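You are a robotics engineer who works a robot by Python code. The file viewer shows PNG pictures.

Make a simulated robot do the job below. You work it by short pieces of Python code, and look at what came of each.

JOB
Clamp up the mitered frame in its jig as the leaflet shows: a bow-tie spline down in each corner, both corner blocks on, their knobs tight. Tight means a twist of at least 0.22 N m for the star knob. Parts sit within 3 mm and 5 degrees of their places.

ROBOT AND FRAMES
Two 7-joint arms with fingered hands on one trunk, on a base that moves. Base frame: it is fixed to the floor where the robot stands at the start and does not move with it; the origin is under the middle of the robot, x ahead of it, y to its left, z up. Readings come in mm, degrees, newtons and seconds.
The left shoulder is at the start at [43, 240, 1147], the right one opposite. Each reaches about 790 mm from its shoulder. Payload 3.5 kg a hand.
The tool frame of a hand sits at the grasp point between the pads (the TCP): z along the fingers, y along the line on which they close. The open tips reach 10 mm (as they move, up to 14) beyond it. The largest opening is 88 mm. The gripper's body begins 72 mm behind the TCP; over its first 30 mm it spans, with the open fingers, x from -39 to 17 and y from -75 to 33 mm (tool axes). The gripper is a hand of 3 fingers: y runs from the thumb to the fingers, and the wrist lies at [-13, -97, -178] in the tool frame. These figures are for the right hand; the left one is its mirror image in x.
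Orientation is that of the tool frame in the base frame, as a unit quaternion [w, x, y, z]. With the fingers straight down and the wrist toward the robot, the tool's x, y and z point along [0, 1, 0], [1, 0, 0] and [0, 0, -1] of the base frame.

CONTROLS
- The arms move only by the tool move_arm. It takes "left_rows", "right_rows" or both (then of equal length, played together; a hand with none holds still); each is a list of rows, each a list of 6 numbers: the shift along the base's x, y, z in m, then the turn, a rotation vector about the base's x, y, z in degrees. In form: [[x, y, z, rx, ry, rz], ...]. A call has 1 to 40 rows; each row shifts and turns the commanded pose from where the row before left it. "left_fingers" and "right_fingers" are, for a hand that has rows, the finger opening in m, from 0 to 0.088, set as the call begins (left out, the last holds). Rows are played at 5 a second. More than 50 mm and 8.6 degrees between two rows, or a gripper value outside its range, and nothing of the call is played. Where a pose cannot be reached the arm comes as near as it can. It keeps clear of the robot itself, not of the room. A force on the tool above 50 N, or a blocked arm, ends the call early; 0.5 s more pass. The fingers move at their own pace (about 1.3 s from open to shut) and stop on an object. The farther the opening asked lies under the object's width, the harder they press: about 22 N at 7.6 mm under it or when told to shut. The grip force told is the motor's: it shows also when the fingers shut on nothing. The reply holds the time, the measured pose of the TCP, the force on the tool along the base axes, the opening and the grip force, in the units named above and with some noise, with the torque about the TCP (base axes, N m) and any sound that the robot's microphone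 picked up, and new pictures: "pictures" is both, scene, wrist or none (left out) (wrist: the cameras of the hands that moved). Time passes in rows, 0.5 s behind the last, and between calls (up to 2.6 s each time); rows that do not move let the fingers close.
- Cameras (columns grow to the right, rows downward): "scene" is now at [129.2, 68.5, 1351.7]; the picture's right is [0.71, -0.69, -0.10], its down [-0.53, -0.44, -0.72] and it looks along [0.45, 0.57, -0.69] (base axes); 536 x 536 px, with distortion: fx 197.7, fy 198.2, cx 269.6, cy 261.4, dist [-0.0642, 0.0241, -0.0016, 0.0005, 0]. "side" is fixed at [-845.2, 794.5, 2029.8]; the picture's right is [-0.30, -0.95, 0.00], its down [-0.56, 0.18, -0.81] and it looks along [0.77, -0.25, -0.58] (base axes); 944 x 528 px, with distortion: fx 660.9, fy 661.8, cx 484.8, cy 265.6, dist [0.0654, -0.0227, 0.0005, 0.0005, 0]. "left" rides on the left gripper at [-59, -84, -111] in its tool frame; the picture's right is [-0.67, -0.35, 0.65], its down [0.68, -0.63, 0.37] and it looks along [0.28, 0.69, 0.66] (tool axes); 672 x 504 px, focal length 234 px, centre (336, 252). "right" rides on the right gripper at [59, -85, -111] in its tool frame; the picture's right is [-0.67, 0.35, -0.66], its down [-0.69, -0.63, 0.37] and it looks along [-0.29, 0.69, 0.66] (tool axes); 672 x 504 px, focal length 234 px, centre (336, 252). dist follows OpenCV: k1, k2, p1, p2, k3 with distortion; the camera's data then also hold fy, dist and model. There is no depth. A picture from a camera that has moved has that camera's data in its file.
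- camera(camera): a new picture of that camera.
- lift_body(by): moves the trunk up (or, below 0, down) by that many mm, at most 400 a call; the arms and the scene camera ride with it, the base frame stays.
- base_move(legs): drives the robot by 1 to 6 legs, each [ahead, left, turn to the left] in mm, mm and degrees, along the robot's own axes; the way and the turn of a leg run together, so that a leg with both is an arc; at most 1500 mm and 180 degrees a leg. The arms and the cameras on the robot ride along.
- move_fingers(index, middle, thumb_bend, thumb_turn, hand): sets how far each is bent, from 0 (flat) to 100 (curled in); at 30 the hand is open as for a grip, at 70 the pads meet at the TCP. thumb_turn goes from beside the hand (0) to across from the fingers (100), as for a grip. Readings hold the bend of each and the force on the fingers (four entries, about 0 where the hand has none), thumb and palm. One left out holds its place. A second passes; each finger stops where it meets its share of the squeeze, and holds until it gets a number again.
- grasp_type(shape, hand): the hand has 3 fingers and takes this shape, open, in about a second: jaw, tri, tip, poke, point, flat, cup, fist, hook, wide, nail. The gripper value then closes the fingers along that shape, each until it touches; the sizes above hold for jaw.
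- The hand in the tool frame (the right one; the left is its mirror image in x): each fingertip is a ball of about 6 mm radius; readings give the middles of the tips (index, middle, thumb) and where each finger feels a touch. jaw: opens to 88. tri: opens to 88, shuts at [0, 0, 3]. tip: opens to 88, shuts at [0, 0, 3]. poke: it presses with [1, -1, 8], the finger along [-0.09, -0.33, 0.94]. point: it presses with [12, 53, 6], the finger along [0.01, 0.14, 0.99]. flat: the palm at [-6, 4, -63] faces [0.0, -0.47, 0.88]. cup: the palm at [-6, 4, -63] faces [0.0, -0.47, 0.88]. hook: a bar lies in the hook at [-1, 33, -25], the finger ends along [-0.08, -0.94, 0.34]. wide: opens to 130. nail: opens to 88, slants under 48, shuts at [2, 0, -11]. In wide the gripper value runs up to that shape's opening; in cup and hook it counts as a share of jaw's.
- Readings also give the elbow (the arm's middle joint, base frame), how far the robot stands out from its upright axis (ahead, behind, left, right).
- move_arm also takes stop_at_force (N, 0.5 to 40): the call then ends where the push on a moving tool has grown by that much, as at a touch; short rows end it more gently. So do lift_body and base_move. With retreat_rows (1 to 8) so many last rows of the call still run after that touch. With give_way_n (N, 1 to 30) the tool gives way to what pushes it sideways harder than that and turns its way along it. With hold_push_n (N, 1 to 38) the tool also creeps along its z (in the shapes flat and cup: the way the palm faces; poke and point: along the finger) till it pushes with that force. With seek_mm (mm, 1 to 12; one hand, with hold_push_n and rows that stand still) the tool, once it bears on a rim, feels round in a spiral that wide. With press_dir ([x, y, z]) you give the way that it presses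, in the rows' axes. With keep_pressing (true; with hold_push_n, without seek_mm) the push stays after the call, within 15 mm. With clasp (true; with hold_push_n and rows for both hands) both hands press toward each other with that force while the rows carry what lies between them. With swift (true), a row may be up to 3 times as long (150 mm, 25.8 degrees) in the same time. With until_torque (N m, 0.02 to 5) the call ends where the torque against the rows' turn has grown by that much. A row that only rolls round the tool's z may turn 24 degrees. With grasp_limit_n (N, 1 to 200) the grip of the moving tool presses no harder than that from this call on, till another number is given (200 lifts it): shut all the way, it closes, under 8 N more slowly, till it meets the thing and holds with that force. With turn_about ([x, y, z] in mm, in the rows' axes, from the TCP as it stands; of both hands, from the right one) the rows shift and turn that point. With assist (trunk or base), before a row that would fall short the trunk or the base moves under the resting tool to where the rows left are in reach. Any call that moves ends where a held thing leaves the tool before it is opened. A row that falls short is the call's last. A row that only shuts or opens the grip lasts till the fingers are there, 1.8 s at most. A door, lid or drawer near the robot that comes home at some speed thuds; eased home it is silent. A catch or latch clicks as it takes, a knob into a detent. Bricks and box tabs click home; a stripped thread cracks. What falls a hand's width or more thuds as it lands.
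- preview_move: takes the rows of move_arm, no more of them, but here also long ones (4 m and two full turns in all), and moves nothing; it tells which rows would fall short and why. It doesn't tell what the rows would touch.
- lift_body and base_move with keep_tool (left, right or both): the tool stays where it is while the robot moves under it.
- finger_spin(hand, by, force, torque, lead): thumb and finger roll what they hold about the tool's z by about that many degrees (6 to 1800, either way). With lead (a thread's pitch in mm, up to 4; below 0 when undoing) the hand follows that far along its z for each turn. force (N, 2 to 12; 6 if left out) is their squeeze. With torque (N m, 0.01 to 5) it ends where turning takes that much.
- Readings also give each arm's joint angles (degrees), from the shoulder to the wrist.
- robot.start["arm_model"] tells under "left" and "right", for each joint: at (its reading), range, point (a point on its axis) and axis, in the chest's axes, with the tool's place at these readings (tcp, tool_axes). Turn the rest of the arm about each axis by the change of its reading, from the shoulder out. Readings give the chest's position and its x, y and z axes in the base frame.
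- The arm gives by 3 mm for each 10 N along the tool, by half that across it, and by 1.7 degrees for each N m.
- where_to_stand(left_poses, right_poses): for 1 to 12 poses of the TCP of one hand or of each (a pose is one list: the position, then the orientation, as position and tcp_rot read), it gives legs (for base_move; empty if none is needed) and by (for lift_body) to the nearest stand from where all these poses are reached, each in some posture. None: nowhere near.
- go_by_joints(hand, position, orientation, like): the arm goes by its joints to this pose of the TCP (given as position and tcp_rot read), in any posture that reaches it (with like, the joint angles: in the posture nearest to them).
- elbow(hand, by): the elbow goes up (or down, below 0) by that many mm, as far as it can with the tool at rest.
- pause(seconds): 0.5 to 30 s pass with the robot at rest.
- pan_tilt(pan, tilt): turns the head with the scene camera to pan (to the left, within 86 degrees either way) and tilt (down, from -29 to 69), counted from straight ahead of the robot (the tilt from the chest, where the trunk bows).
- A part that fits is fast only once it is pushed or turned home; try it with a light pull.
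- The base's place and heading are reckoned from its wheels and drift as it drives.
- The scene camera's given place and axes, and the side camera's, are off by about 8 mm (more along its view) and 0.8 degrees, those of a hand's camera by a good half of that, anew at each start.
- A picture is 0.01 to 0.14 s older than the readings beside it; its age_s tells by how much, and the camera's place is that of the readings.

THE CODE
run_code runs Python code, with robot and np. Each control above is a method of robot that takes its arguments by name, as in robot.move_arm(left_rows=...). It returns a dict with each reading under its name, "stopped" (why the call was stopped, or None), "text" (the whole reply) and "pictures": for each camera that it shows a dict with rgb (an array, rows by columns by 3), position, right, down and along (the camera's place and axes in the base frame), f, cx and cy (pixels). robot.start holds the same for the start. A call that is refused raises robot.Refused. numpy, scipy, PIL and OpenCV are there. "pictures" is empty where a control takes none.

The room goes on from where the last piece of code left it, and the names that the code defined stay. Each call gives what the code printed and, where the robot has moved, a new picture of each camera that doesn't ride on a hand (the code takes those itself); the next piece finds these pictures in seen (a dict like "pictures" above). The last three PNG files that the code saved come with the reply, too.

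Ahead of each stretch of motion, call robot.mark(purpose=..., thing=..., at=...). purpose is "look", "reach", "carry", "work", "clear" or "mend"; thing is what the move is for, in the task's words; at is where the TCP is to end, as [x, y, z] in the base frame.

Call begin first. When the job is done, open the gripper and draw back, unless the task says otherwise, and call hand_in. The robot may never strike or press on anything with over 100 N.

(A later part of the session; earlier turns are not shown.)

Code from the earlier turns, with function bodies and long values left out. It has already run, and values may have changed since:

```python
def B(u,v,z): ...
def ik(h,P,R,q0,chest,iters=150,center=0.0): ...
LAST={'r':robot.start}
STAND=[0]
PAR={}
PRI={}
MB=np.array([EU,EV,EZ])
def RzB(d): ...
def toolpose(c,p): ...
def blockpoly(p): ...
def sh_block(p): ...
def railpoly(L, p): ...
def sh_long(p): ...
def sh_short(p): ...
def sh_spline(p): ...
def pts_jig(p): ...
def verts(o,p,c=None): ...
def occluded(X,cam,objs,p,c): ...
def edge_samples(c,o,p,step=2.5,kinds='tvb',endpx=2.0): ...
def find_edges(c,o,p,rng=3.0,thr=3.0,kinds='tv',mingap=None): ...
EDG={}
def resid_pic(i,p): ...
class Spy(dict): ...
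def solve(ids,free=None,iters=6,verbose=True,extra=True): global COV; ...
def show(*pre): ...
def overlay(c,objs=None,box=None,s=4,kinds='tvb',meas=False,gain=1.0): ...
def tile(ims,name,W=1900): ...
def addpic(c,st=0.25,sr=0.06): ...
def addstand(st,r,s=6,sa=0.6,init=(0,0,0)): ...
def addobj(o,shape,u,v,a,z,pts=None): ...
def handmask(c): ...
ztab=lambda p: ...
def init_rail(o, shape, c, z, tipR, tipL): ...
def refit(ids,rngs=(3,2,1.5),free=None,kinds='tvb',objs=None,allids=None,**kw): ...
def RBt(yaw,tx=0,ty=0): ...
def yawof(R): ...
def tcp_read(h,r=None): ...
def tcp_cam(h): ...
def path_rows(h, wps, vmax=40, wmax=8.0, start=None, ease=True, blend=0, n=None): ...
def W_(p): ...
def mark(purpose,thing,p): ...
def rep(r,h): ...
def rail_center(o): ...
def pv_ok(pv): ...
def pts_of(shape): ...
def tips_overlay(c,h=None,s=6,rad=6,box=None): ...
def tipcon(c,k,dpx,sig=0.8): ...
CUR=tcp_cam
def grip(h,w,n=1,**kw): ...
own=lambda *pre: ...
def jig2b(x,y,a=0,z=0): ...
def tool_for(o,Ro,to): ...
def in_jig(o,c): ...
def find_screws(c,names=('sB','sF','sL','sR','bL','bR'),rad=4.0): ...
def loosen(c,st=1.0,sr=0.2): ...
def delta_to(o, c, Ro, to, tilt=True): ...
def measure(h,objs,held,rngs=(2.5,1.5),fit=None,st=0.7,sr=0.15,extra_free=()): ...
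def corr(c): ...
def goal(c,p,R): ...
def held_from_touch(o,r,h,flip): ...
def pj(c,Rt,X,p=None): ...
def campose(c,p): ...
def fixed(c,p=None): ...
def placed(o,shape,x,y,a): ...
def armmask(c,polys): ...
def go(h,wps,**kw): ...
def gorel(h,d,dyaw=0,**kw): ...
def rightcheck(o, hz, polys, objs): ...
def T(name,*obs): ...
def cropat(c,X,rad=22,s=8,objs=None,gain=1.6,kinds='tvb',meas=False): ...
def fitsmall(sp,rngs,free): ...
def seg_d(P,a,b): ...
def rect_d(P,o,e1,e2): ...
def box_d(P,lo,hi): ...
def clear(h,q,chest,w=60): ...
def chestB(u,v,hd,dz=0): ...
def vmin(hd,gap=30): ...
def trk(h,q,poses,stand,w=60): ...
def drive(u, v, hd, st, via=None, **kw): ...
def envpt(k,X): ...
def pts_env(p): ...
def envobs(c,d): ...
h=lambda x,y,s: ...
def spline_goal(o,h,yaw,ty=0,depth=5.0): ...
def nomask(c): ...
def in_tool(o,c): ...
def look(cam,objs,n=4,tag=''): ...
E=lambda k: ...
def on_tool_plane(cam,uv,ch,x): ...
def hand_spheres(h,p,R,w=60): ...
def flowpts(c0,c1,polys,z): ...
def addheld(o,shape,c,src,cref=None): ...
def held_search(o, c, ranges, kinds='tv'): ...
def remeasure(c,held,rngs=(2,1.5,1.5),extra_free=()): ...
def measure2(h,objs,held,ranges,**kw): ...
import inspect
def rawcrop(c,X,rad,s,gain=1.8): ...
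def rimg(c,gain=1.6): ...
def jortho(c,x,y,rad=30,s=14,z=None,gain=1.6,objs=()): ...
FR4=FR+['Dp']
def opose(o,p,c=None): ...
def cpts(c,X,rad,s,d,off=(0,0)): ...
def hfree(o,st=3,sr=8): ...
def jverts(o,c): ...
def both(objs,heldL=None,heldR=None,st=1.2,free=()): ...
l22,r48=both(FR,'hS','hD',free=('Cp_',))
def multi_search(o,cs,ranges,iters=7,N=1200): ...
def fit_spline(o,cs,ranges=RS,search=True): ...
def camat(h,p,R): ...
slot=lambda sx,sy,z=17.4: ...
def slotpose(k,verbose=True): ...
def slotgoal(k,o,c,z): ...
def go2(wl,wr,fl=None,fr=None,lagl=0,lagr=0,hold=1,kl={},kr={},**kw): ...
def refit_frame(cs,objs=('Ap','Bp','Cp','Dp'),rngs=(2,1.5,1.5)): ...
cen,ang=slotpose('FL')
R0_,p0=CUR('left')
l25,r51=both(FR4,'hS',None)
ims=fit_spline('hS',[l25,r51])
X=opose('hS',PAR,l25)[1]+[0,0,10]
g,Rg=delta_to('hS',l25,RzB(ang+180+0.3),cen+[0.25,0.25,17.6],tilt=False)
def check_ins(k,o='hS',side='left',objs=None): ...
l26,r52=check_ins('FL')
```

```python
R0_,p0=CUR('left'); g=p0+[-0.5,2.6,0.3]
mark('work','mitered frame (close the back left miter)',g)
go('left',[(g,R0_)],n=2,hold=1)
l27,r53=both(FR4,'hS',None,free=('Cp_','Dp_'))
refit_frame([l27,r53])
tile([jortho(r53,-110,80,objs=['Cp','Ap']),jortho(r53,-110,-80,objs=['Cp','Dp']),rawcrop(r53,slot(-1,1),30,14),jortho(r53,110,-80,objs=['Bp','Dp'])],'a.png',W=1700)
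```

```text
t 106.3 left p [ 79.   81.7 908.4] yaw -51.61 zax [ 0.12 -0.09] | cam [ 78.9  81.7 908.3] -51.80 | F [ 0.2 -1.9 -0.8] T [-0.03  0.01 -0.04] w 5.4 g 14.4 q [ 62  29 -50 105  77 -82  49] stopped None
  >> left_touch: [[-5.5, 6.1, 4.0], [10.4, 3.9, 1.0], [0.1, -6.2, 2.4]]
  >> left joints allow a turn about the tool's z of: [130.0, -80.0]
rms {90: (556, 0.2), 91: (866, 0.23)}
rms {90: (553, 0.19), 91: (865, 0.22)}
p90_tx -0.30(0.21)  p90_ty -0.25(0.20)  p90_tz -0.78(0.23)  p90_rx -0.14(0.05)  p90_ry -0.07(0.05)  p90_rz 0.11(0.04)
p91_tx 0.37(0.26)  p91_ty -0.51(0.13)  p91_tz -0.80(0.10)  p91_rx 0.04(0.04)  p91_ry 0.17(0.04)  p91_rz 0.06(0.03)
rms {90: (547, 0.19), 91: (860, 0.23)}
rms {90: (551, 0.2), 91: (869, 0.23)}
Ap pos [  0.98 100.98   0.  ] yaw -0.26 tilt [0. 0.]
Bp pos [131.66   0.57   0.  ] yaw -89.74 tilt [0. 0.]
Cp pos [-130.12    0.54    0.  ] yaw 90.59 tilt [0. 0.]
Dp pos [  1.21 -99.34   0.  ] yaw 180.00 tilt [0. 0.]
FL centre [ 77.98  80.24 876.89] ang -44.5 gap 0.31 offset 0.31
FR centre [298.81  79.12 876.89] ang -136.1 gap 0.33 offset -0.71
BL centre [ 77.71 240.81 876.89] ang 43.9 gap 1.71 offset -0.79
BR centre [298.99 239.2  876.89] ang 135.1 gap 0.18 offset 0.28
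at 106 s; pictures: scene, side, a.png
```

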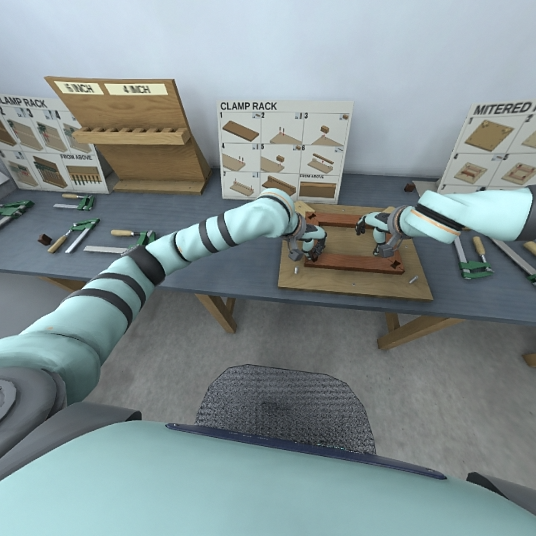

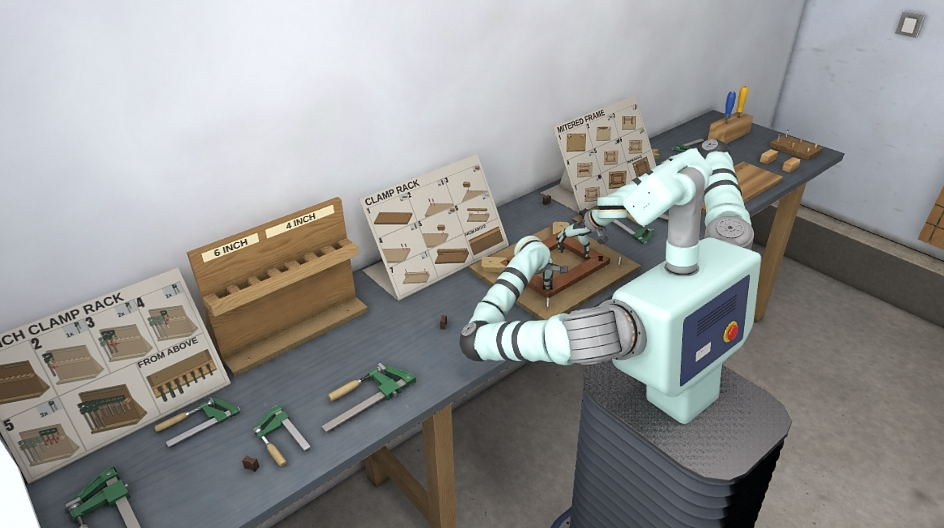

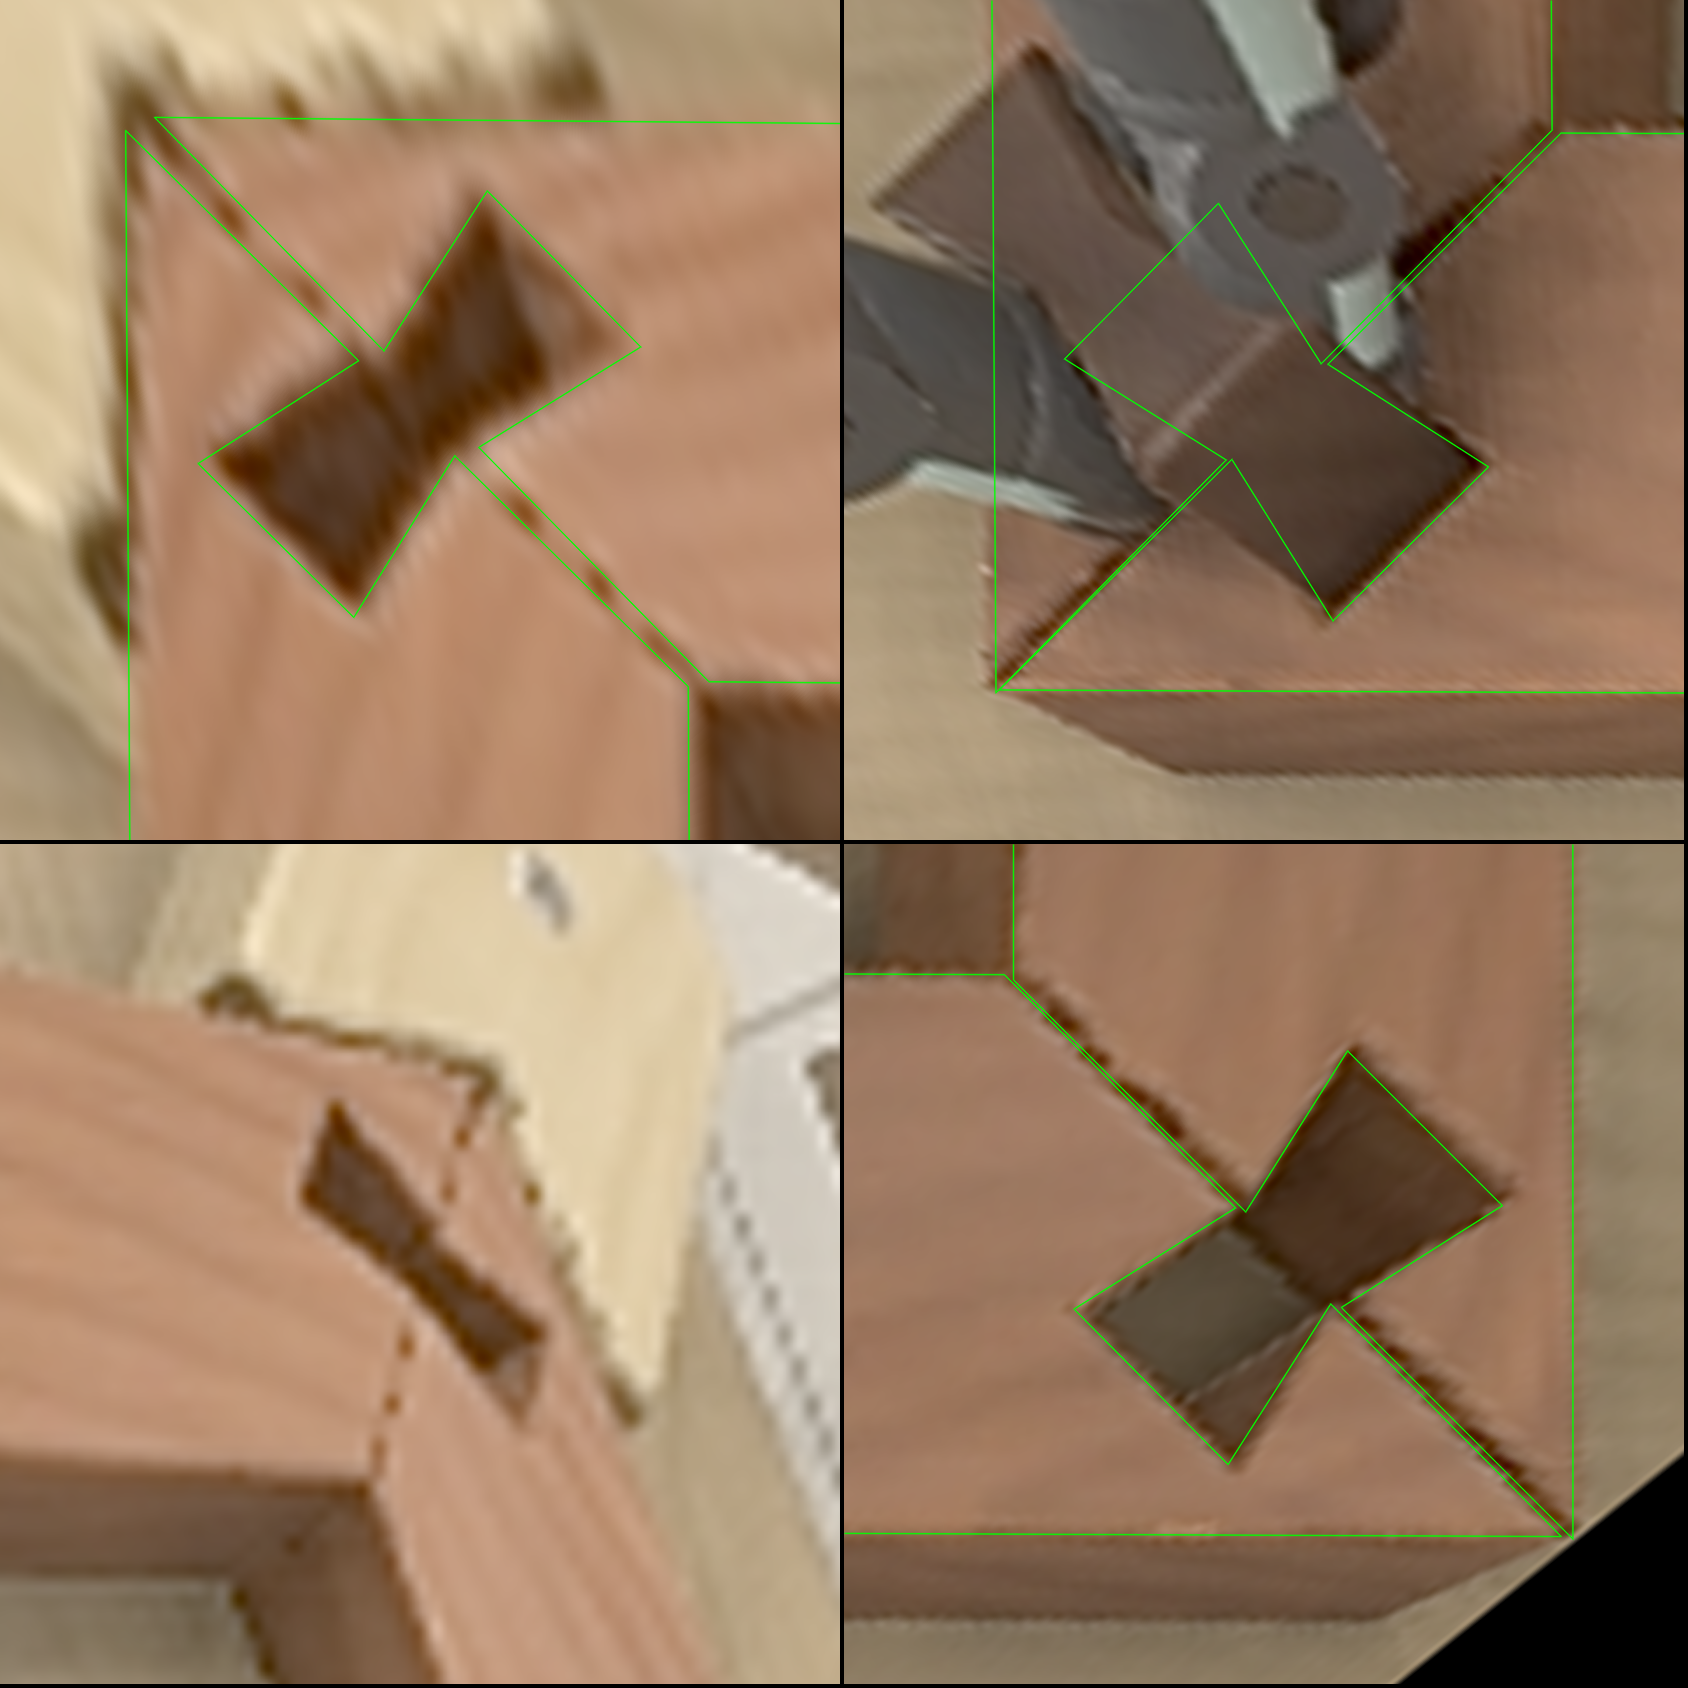

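```python
mark('clear','bow-tie spline (front left)',CUR('left')[1])
grip('left',28,n=1)
l28=look('left',FR4); r54=look('right',FR4)
cen,ang=slotpose('FL'); addobj('P1',sh_spline,cen[0],cen[1],ang,'zj',pts_of(sh_spline))
for c in (l28,r54): loosen(c,1.2,0.2)
refit([l28['id'],r54['id']],(3,2,1.5),free=own('p%d_'%l28['id'],'p%d_'%r54['id']),extra=False)
for c in (l28,r54): c['objs']=FR4+['P1']
X=cen+[0,0,20]
tile([cropat(l28,X,55,8,['P1'],gain=1.9),cropat(r54,X,55,8,['P1'],gain=1.9)],'a.png')
```

```text
t 107.8 left p [ 78.2  82.7 908.1] yaw -51.61 zax [ 0.12 -0.09] | cam [ 78.6  82.3 908.3] -51.78 | F [ 1.   0.2 -0.4] T [0.03 0.02 0.01] w 26.9 g 0.0 q [ 62  29 -50 105  77 -82  49] stopped None
  >> left_mean force: [-0.55, -0.49, 0.1]
  >> right_mean force: [-0.31, 0.16, -0.01]
  >> left joints allow a turn about the tool's z of: [130.0, -80.0]
  tips [[-4.7, 20.6, 3.2], [10.1, 19.3, 3.7], [0.1, -20.5, 3.0]] ff [0.0, 0.0, 0.0, 0.0, 0.0, 0.0]
FL centre [ 77.98  80.24 876.89] ang -44.5 gap 0.31 offset 0.31
rms {92: (518, 0.19), 93: (888, 0.26)}
at 108 s; pictures: scene, side, a.png
```

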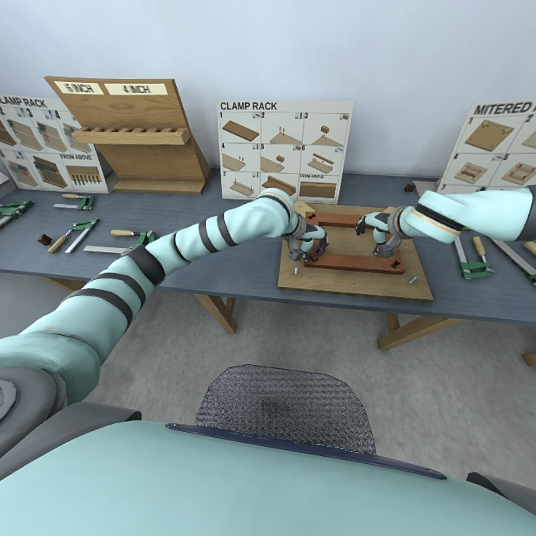

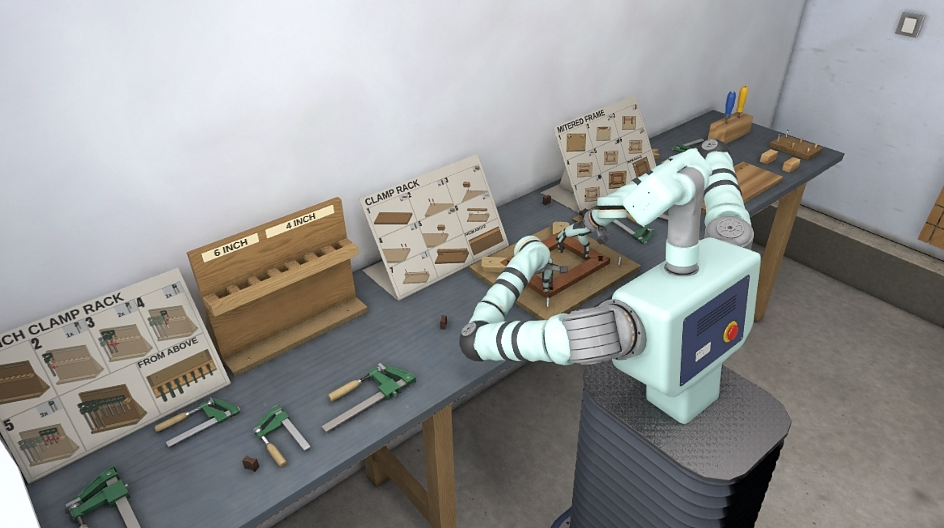

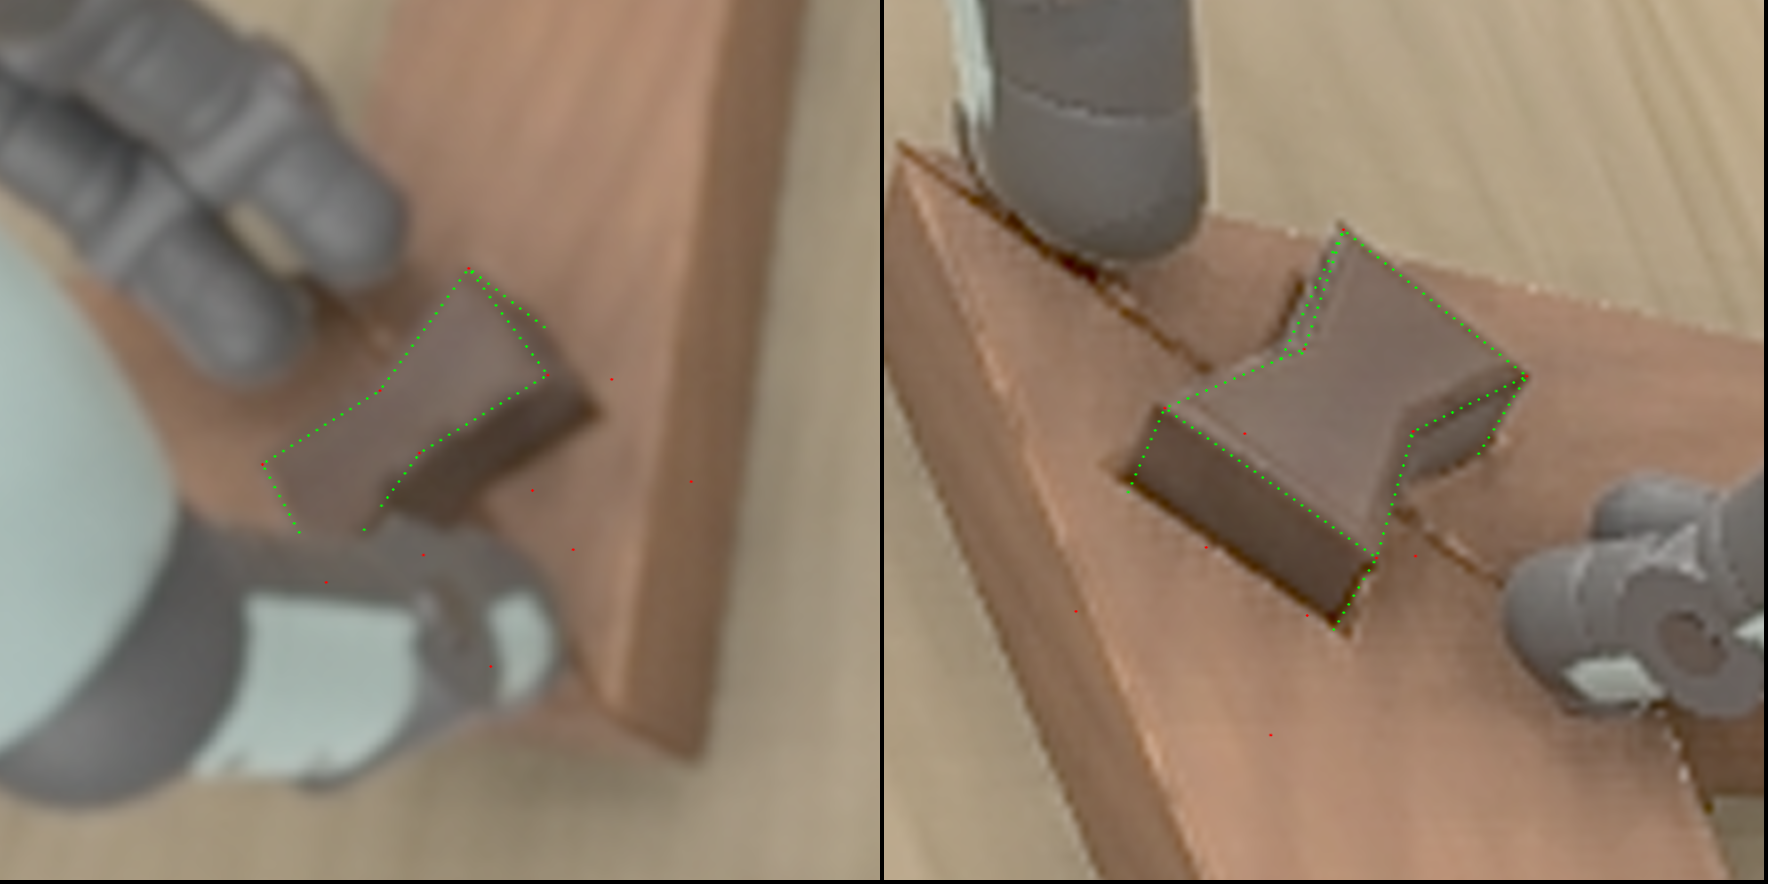

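```python
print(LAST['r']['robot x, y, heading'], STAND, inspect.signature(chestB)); show('S2_','S1_','S3_','st4_')
qL=np.array(LAST['r']['left_joint angles'],float); qR=np.array(LAST['r']['right_joint angles'],float)
st=(24,-378,-0.4)
p2,R2=spline_goal('S2','left',-137)
q=trk('left',qL,[((78,82,945),RBt(-55)),((-100,140,950),RBt(-100)),(p2+[0,0,40],R2),(p2,R2),(p2+[0,0,60],R2),((77,240,925),RBt(-135)),((77,240,903),RBt(-135))],st,w=28)
p1,R1=spline_goal('S1','left',-58)
for st_ in [(-200,-360,0),(-120,-360,20),(-60,-370,30)]:
    print(st_); trk('left',q,[((-400,100,1000),RBt(-90)),(p1+[0,0,40],R1),(p1,R1)],st_,w=28)
```

```text
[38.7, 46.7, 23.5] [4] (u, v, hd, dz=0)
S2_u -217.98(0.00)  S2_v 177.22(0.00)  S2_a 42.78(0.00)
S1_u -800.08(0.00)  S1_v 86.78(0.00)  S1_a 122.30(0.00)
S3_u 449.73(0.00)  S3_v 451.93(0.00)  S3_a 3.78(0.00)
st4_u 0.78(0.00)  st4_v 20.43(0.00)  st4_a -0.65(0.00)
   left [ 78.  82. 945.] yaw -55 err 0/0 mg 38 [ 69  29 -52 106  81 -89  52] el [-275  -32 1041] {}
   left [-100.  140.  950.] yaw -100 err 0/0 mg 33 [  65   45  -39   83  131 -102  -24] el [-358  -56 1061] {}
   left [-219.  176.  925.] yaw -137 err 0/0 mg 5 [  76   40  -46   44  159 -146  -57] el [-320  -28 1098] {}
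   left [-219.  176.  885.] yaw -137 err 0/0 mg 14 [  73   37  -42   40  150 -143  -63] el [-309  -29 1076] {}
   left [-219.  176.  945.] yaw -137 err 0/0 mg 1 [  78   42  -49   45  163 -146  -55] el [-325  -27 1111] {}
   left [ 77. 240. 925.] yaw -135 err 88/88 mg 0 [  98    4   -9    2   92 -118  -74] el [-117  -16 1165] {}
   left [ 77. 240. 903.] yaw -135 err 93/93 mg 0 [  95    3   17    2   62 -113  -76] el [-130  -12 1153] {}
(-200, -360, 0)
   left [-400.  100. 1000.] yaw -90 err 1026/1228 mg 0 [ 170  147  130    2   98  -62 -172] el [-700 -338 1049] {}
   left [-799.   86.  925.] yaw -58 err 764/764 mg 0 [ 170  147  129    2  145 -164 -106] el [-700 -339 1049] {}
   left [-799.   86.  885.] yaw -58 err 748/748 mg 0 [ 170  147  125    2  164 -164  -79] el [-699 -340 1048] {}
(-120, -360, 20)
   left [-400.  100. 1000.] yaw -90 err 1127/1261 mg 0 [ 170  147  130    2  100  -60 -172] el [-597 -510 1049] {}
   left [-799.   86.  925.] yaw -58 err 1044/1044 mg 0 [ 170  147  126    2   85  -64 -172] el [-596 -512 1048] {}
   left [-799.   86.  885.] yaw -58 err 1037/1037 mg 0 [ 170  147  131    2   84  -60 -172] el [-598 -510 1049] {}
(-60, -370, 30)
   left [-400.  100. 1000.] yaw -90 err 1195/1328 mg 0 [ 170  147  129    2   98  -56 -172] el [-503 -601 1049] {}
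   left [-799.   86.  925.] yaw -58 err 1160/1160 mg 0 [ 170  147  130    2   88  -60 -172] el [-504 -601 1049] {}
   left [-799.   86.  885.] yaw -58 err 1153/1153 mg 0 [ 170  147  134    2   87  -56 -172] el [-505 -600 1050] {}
at 108 s; pictures: none, as the robot has not moved
```

```python
print([ (j['range']) for j in robot.start['arm_model']['right']['joints']] if 'joints' in robot.start['arm_model']['right'] else robot.start['arm_model']['right'])
print(robot.start['left_joint angles'],robot.start['right_joint angles'],qL,qR)
p2,R2=spline_goal('S2','right',43); p1,R1=spline_goal('S1','left',-58)
def reseed(h,q,stand,P,R):
    chest=chestB(*stand); q,err,mg,el=ik(h,B(*P),MB.T@R,np.array(q,float),chest,iters=200); return q
def reltrk(h,q,poses,stand,w=28): return trk(h,np.array(q,float),poses,stand,w)
stA=(-230,-365,0); stB=(200,-300,0)
print('unflipped')
q=reltrk('right',qR,[(p2+[0,0,60],R2),(p2,R2)],stA)
q=reltrk('right',q,[((77,240,925),RBt(45)),((77,240,903),RBt(45)),((297,80,925),RBt(45)),((297,80,903),RBt(45))],stB)
print('flipped')
qn=[62,29,-50,105,77,-82,49]
q=reltrk('right',qn,[(p2+[0,0,60],R2),(p2,R2)],stA)
q=reltrk('right',q,[((77,240,925),RBt(45)),((77,240,903),RBt(45)),((297,80,925),RBt(45)),((297,80,903),RBt(45))],stB)
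print('left')
q=reltrk('left',qL,[(p1+[0,0,60],R1),(p1,R1)],stA)
q=reltrk('left',qL,[((297,240,925),RBt(-45)),((297,240,903),RBt(-45))],stB)
```

```text
{'at': [65.56, 109.96, -36.4, 132.3, -112.97, 80.07, -151.25], 'range': [[-66.0, 170.0], [-23.0, 147.0], [-147.0, 147.0], [2.0, 144.0], [-164.0, 164.0], [-164.0, 164.0], [-172.0, 172.0]], 'point': [[38.2, -173.3, 1.0], [56.4, -237.2, 12.1], [52.3, -322.9, 40.5], [68.1, -519.4, 120.4], [145.9, -471.2, 149.2], [277.1, -330.3, 176.5], [316.0, -330.3, 137.7]], 'axis': [[-0.0004, -0.9554, 0.2953], [-0.4125, -0.2688, -0.8704], [-0.0445, -0.9484, 0.314], [-0.4875, 0.295, 0.8218], [0.6749, 0.7245, 0.1403], [0.0606, 0.7594, -0.6479], [0.7088, 0.0002, -0.7055]], 'slides': [False, False, False, False, False, False, False], 'tcp': [398.1, -317.6, 14.2], 'tool_axes': [[0.0, 1.0, 0.0003], [0.9899, 0.0, 0.1415], [0.1415, 0.0003, -0.9899]]}
[-29.2, 82.8, 69.5, 136.0, 123.5, -102.0, 66.1] [65.6, 110.0, -36.4, 132.3, -113.0, 80.1, -151.2] [ 61.6  29.3 -49.6 104.8  77.1 -81.5  49.2] [ 103.    72.9 -103.8  122.7 -141.9   54.8 -131.6]
unflipped
   right [-219.  176.  945.] yaw 43 err 0/0 mg 24 [ 107   45 -101   97 -114   40 -148] el [  91  -11 1232] {}
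   right [-219.  176.  885.] yaw 43 err 0/0 mg 32 [ 101   41 -105   94 -122   35 -140] el [  80   -2 1200] {}
   right [ 77. 240. 925.] yaw 45 err 0/0 mg 26 [ 108   21 -101   77 -110   42 -146] el [ 398   70 1208] {}
   right [ 77. 240. 903.] yaw 45 err 0/0 mg 28 [ 107   20 -103   75 -112   39 -144] el [ 393   71 1197] {}
   right [297.  80. 925.] yaw 45 err 0/0 mg 5 [ 102   69 -105  139 -149   49 -124] el [ 629   -8 1233] {}
   right [297.  80. 903.] yaw 45 err 0/0 mg 6 [  83   68  -88  138 -151   59 -136] el [ 646  -13 1168] {}
flipped
   right [-219.  176.  945.] yaw 43 err 0/0 mg 48 [ 68  34 -47  96  80 -86  47] el [  96  -26 1049] {}
   right [-219.  176.  885.] yaw 43 err 0/0 mg 51 [ 62  32 -49  93  72 -80  43] el [  94  -41 1015] {}
   right [ 77. 240. 925.] yaw 45 err 0/0 mg 36 [ 76  13 -52  76  71 -82  48] el [ 407   54 1050] {}
   right [ 77. 240. 903.] yaw 45 err 0/0 mg 35 [ 74  12 -53  75  68 -79  47] el [ 407   49 1039] {}
   right [297.  80. 925.] yaw 45 err 0/0 mg 6 [ 49  56 -43 138  79 -90  63] el [ 645  -48 1032] {}
   right [297.  80. 903.] yaw 45 err 0/0 mg 7 [ 45  54 -43 137  74 -89  60] el [ 642  -59 1011] {}
left
   left [-799.   86.  945.] yaw -58 err 0/0 mg 23 [  30   75   -1   57  141 -112  -41] el [-751 -205 1088] {}
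   left [-799.   86.  885.] yaw -58 err 0/0 mg 32 [  29   67    4   53  132 -111  -46] el [-738 -200 1050] {}
   left [297. 240. 925.] yaw -45 err 0/0 mg 40 [ 74  17 -52  80  72 -83  48] el [ -32   54 1047] {}
   left [297. 240. 903.] yaw -45 err 0/0 mg 39 [ 72  16 -53  79  70 -80  47] el [ -32   49 1036] {}
at 108 s; pictures: none, as the robot has not moved
```

```python
print([(a,round(vmin(a))) for a in (0,5,10,15,20)])
stB=(200,-305,10)
p3,R3=spline_goal('S3','right',3.8,-16)
qa=[101,41,-105,94,-122,35,-140]
q=reltrk('right',qa,[((430,150,955),RBt(40)),((77,240,925),RBt(45)),((77,240,903),RBt(45)),((300,300,960),RBt(20,0,-10)),(p3+[-12,0,40],R3),(p3,R3),(p3+[-12,0,40],R3),((297,240,925),RBt(-45,0,-16)),((297,240,903),RBt(-45,0,-16))],stB)
q=reltrk('left',[29,67,4,53,132,-111,-46],[((50,100,960),RBt(-80)),((297,80,925),RBt(-135)),((297,80,903),RBt(-135)),((-30,170,960),RBt(-50))],stB)
```

```text
[(0, -260), (5, -267), (10, -273), (15, -277), (20, -282)]
   right [430. 150. 955.] yaw 40 err 0/0 mg 5 [ 113  106 -121  132 -111   35 -167] el [ 690 -100 1249] {}
   right [ 77. 240. 925.] yaw 45 err 0/0 mg 39 [ 108   35 -105   89 -119   42 -133] el [ 402  103 1227] {}
   right [ 77. 240. 903.] yaw 45 err 0/0 mg 41 [ 106   34 -106   88 -122   40 -131] el [ 399  105 1212] {}
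   right [300. 300. 960.] yaw 20 err 0/0 mg 31 [ 114   61 -116  103 -131   54 -125] el [ 528   66 1274] {}
   right [436. 452. 925.] yaw 4 err 0/0 mg 19 [ 100   50 -116   54 -107   47 -153] el [ 492   98 1199] {'leafM': (29, 10)}
   right [448. 452. 885.] yaw 4 err 0/0 mg 21 [  95   48 -117   51 -107   43 -151] el [ 490  100 1175] {'leafM': (15, 10)}
   right [436. 452. 925.] yaw 4 err 0/0 mg 19 [ 101   50 -118   54 -106   47 -153] el [ 490   98 1202] {'leafM': (29, 10)}
   right [297. 240. 925.] yaw -45 err 0/0 mg 30 [ 114   40 -117   92 -125  104  -93] el [ 421   96 1255] {}
   right [297. 240. 903.] yaw -45 err 0/0 mg 31 [ 111   39 -116   91 -127  103  -91] el [ 419  100 1239] {}
   left [ 50. 100. 960.] yaw -80 err 0/0 mg 32 [ 56  44 -33 112 116 -99   6] el [-240  -84 1022] {}
   left [297.  80. 925.] yaw -135 err 0/0 mg 23 [  79    0  -52   67  129 -110  -33] el [   0    5 1052] {}
   left [297.  80. 903.] yaw -135 err 0/0 mg 24 [  79    1  -56   66  128 -105  -37] el [  -4    4 1050] {}
   left [-30. 170. 960.] yaw -50 err 0/0 mg 39 [ 60  58 -41 105 104 -79  15] el [-284 -105 1078] {}
at 108 s; pictures: none, as the robot has not moved
```

```python
p2,R2=spline_goal('S2','right',43); p1,R1=spline_goal('S1','left',-58)
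stA=(-230,-365,0); dU=np.array([24+230,-378+365,0.])
R0_,p0=CUR('left'); Rr,pr=CUR('right')
mark('reach','bow-tie splines (one for each hand)',p1+[0,0,62])
wl=[(p0+[0,0,32],R0_,18),(p1+dU+[0,0,64],R1,48)]
wr=[(p2+dU+[0,0,64],R2,22)]
go2(wl,wr,fr=28,lagr=5,hold=0,kl=dict(blend=20,vmax=48))
r=drive(*stA,5)
print(r['robot x, y, heading'],r['stopped'])
```

```text
t 112.1 left p [-544.3   70.   948.1] yaw -58.15 zax [-0.   -0.01] | cam [-543.6   71.   948.4] -58.28 | F [ 0.5 -0.3  0.2] T [-0.03  0.03 -0.01] w 27.4 g 0.1 q [  28   80   -6   59  146 -108  -43] stopped None
  >> left joints allow a turn about the tool's z of: [40.0, -190.0]
  >> right joints allow a turn about the tool's z of: [150.0, -10.0]
t 112.1 right p [ 34.3 164.8 949. ] yaw 42.74 zax [0. 0.] | cam [ 35.1 163.2 948.7] 42.86 | F [-0.1 -0.1 -0.6] T [ 0.01 -0.02 -0.02] w 28.4 g 0.0 q [ 104   45  -96   96 -116   45 -151] stopped None
  >> left joints allow a turn about the tool's z of: [40.0, -190.0]
  >> right joints allow a turn about the tool's z of: [150.0, -10.0]
legs [[12.7, 254.2, 0.4]]
t 114.4 stopped None base [-50.8, 274.2, 24.0] [-221.  -391.3]
[-50.8, 274.2, 24.0] None
at 114 s; pictures: scene, side
```

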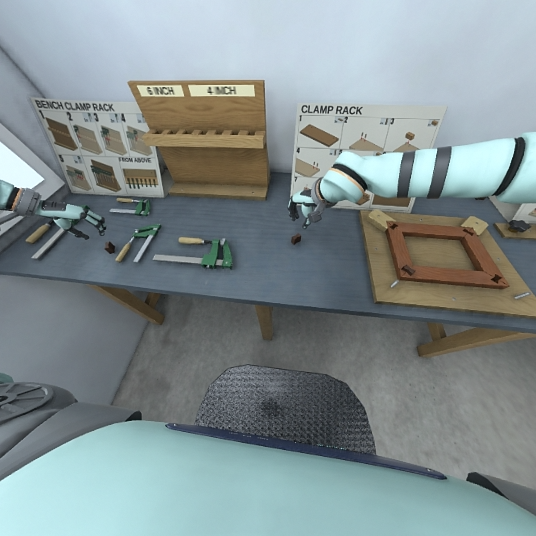

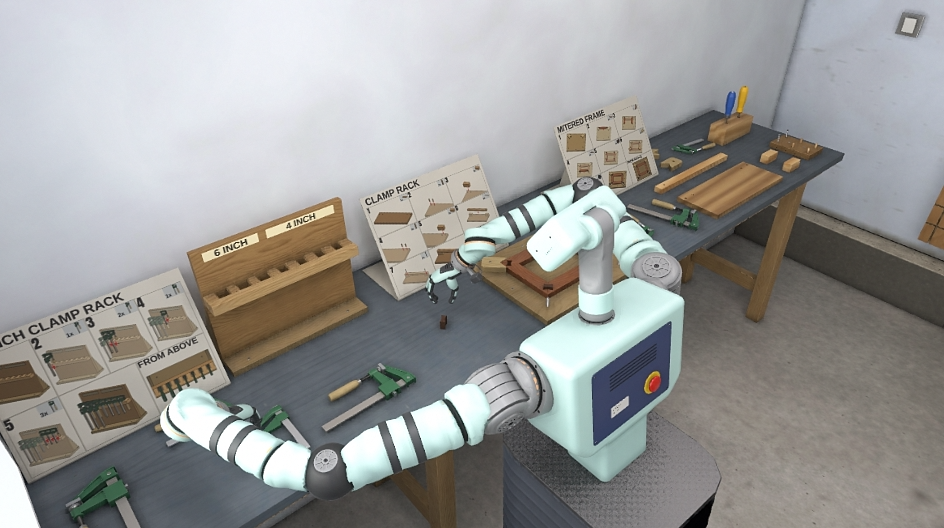

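```python
l30=look('left',['S1']); r56=look('right',['S2','jig']); s30=look('scene',FR4)
refit([s30['id']],(4,3,2),free=own('st5_'),extra=False); show('st5_')
for c in (l30,r56): print(toolpose(c,PAR)[1].round(1))
X1=opose('S1',PAR)[1]+[0,0,13]; X2=opose('S2',PAR)[1]+[0,0,13]
tile([cropat(l30,X1,45,10,['S1'],gain=1.9),cropat(r56,X2,45,10,['S2'],gain=1.9),overlay(s30,FR4,box=(350,190,536,340),s=5)],'a.png')
```

```text
rms {97: (606, 0.15)}
st5_u 3.23(0.79)  st5_v 22.25(0.63)  st5_a -0.68(0.08)
[-791.6   80.3  947. ]
[-214.5  177.4  948. ]
at 114 s; pictures: a.png
```

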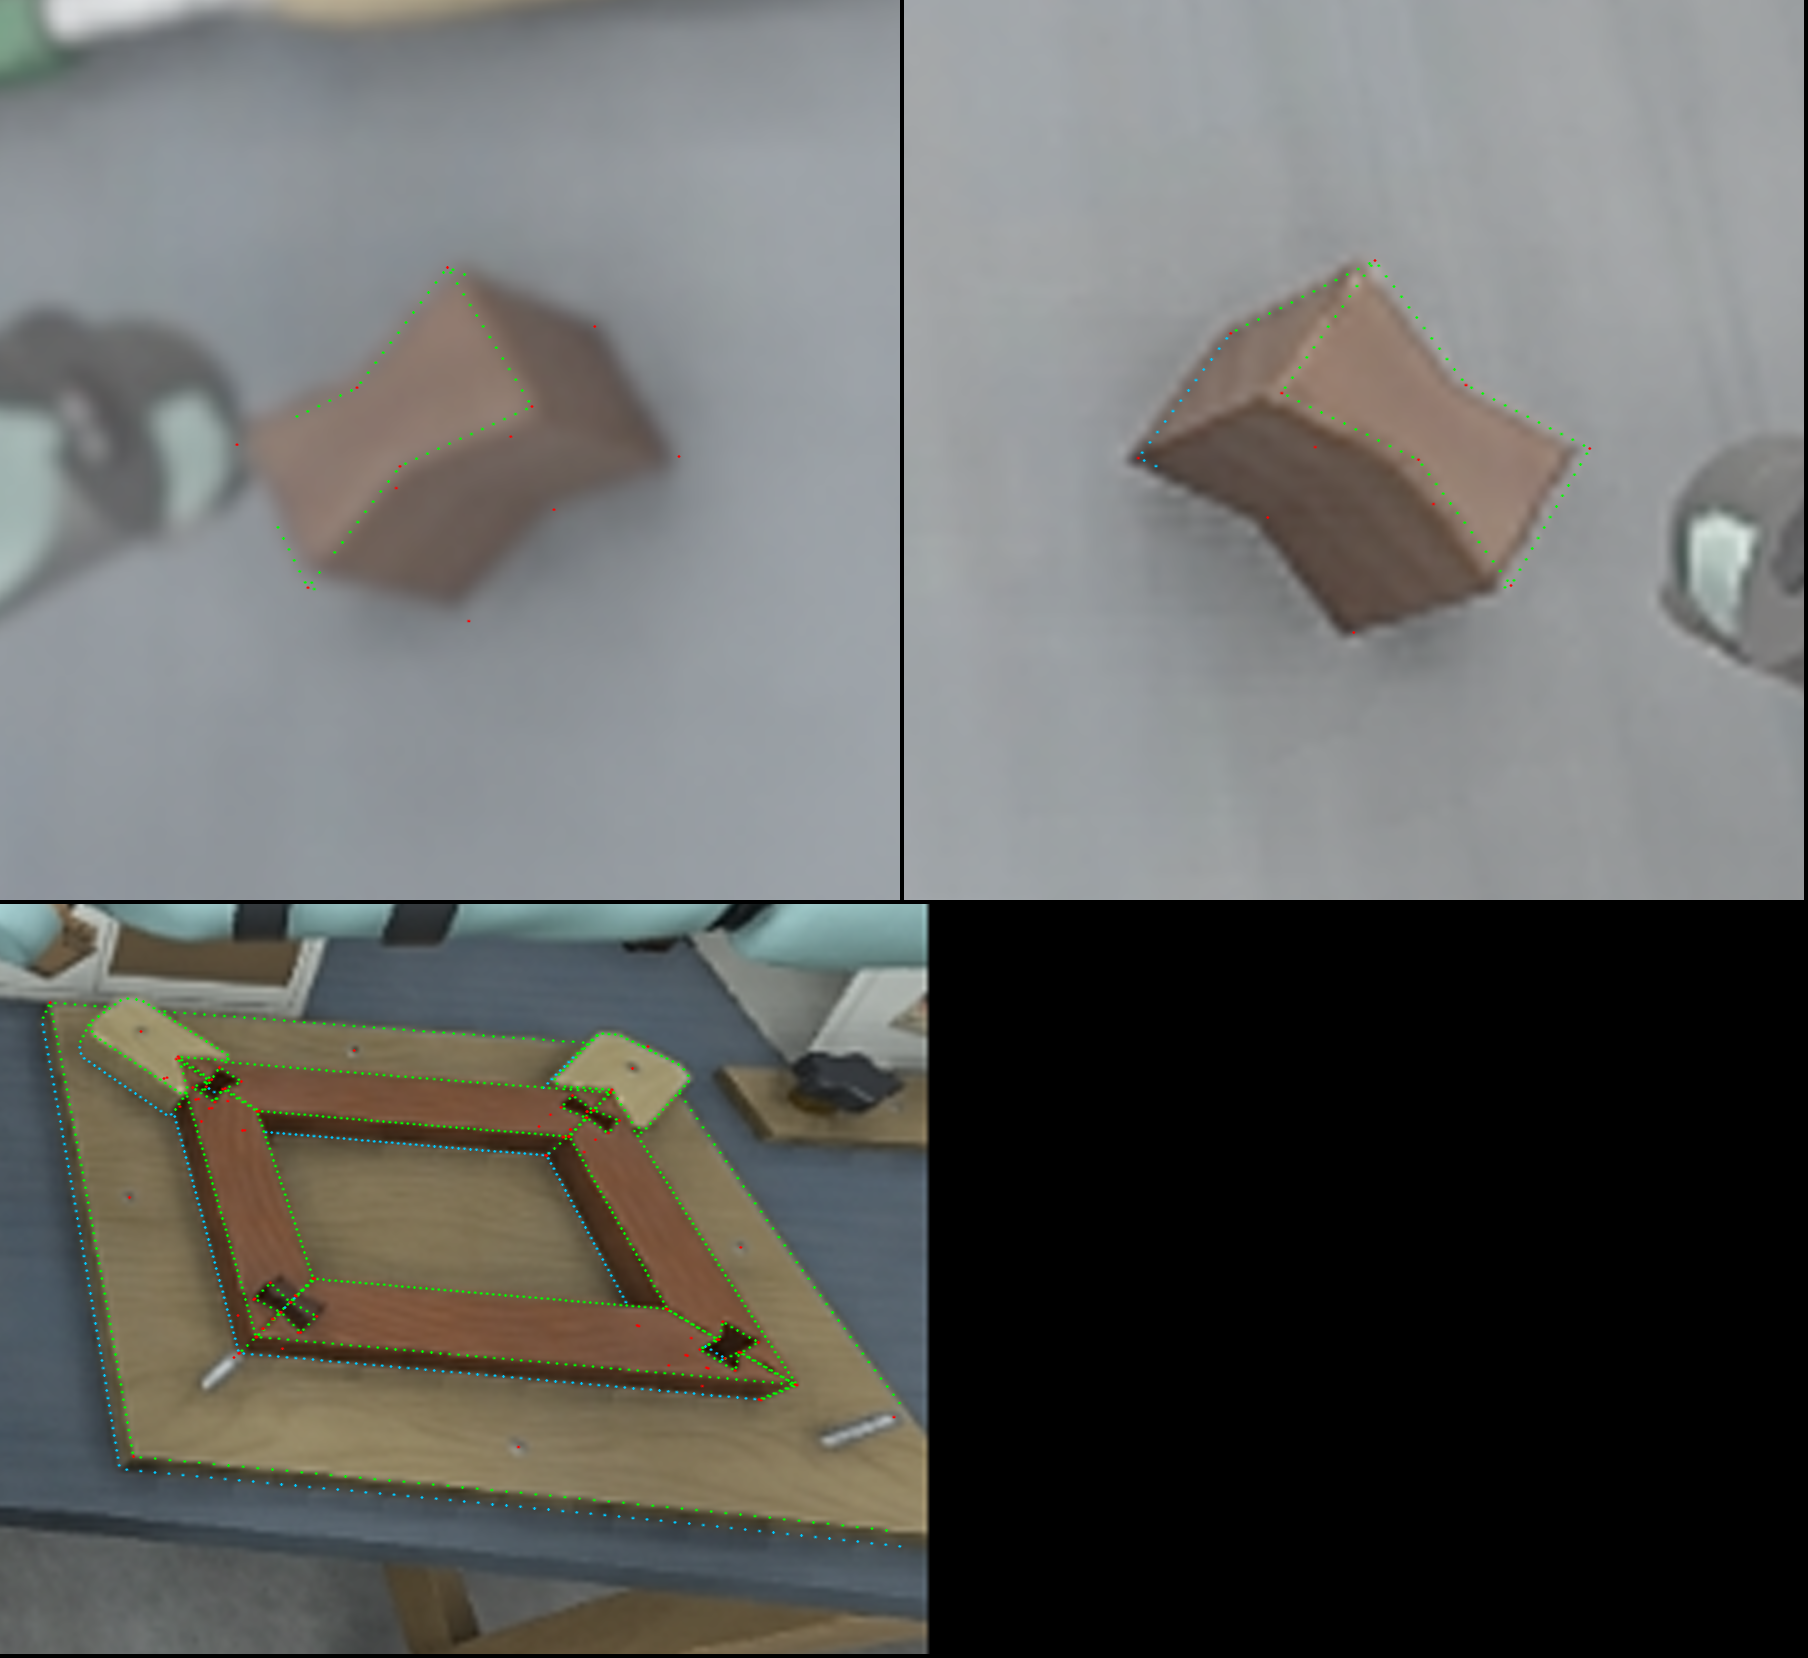

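```python
for o in ('S1','S2'):
    for k in ('u','v'): PRI[o+'_'+k]=(PAR[o+'_'+k],4)
    PRI[o+'_a']=(PAR[o+'_a'],6)
fitsmall({'S1':[l30],'S2':[r56]},(3,2,1.5,1.5),own('S1_','S2_')); show('S1_','S2_')
tile([cropat(nomask(dict(l30)),X1,45,10,['S1'],gain=1.9),cropat(nomask(dict(r56)),X2,45,10,['S2'],gain=1.9)],'a.png')
p1,R1=spline_goal('S1','left',PAR['S1_a']-180); p2,R2=spline_goal('S2','right',PAR['S2_a'])
gl,Rl=goal(l30,p1,R1); gr,Rr=goal(r56,p2,R2); print(gl.round(1),gr.round(1),CUR('left')[1].round(1),CUR('right')[1].round(1))
```

```text
S1_u -799.62(0.17)  S1_v 86.41(0.23)  S1_a 118.90(1.26)
S2_u -217.98(0.16)  S2_v 176.02(0.20)  S2_a 42.80(1.18)
[-799.    85.3  885.1] [-218.9  175.1  885.1] [-791.6   80.3  947. ] [-214.5  177.4  948. ]
at 114 s; pictures: a.png
```

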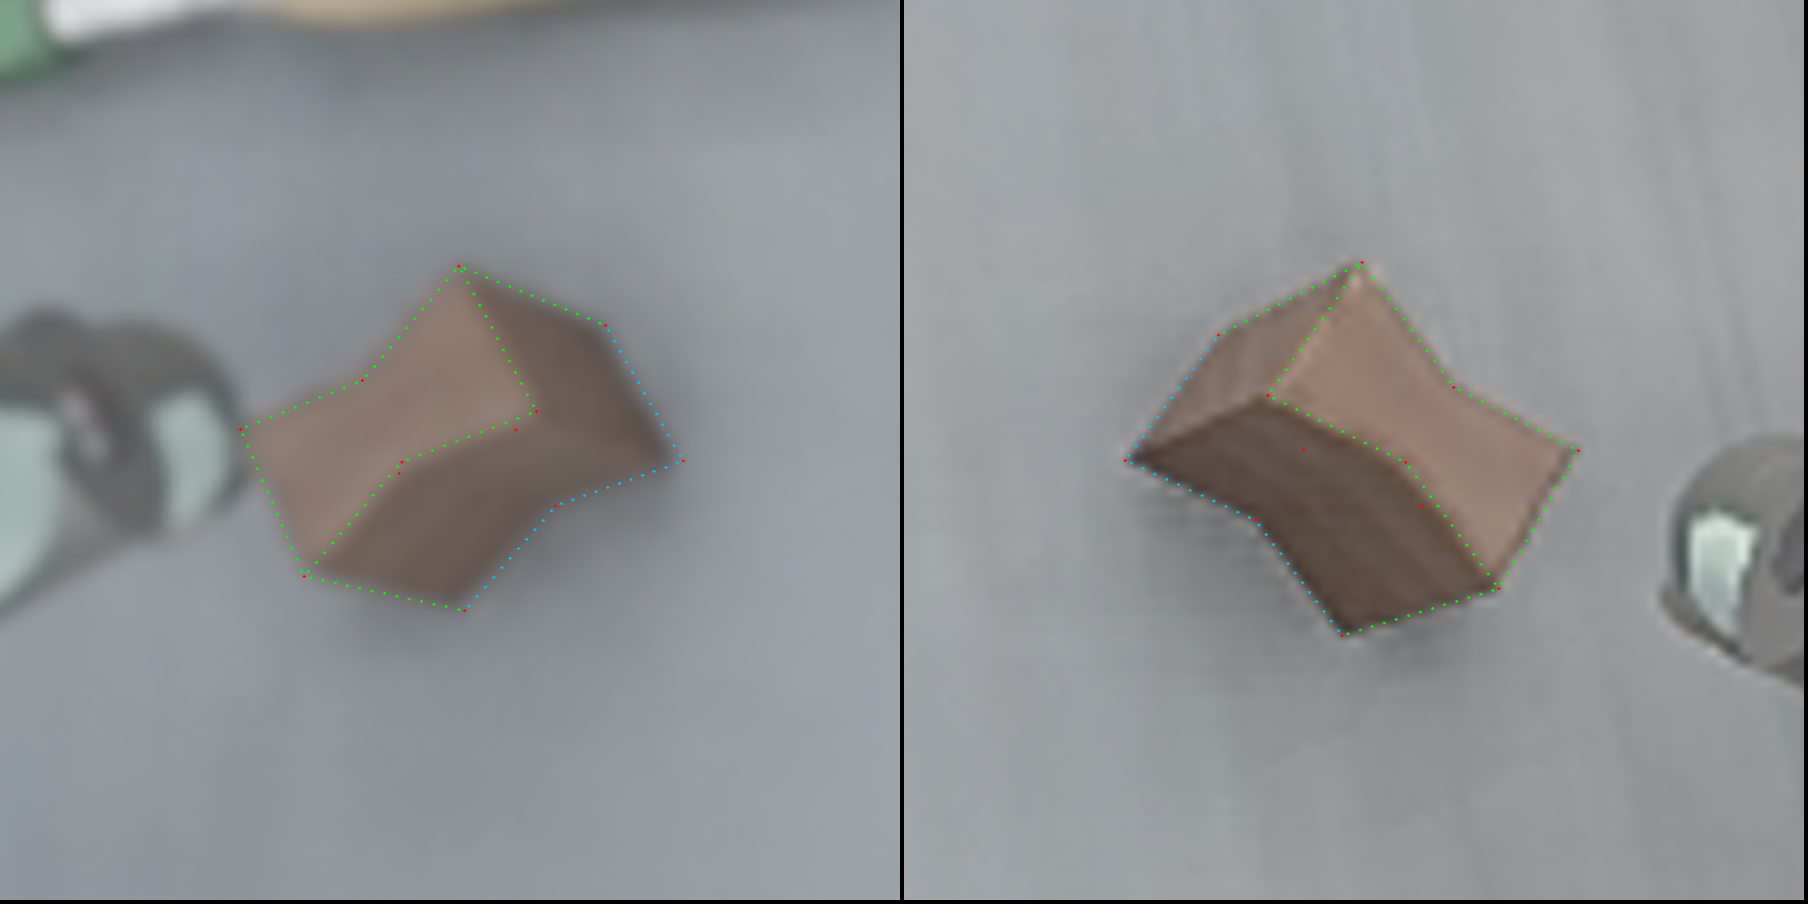

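```python
mark('reach','bow-tie splines (one for each hand)',gl)
go2([(gl+[0,0,22],Rl,20),(gl,Rl,11)],[(gr+[0,0,22],Rr,20),(gr,Rr,11)],kl=dict(blend=8),kr=dict(blend=8))
l31=look('left',['S1']); r57=look('right',['S2'])
for c,o in ((l31,'S1'),(r57,'S2')):
    loosen(c,1.5,0.05); EDG[c['id']]={}
    for rg in (3,2,1.5):
        EDG[c['id']][o]=find_edges(c,o,PAR,rng=rg,kinds='tvb',thr=2); solve([c['id']],free=own('p%d_t'%c['id']),iters=3,verbose=False,extra=False)
    in_tool(o,c)
tile([cropat(l31,X1,55,8,['S1'],gain=1.9),cropat(r57,X2,55,8,['S2'],gain=1.9)],'a.png')
```

```text
t 116.4 left p [-796.2   83.9  884.4] yaw -61.00 zax [0. 0.] | cam [-797.1   84.2  886.6] -61.07 | F [ 0.3 -0.7 -0.9] T [-0.01 -0.01  0.02] w 27.4 g 0.1 q [  32   72   -8   49  141 -109  -53] stopped None
  >> left joints allow a turn about the tool's z of: [20.0, -170.0]
  >> right joints allow a turn about the tool's z of: [140.0, -10.0]
t 116.4 right p [-217.1  177.9  886. ] yaw 42.70 zax [-0.01 -0.  ] | cam [-215.6  176.5  885.7] 42.71 | F [ 0.7  0.1 -0.1] T [-0.03  0.    0.  ] w 28.4 g 0.0 q [  97   41  -98   93 -125   41 -144] stopped None
  >> left joints allow a turn about the tool's z of: [20.0, -170.0]
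  >> right joints allow a turn about the tool's z of: [140.0, -10.0]
  in tool: top [ 3.1 -0.7 -1. ] yaw 0.0 axis [-0.1  0.2]
  in tool: top [ 1.3  1.2 -1.8] yaw 179.9 axis [0.3 0.1]
at 116 s; pictures: scene, side, a.png
```

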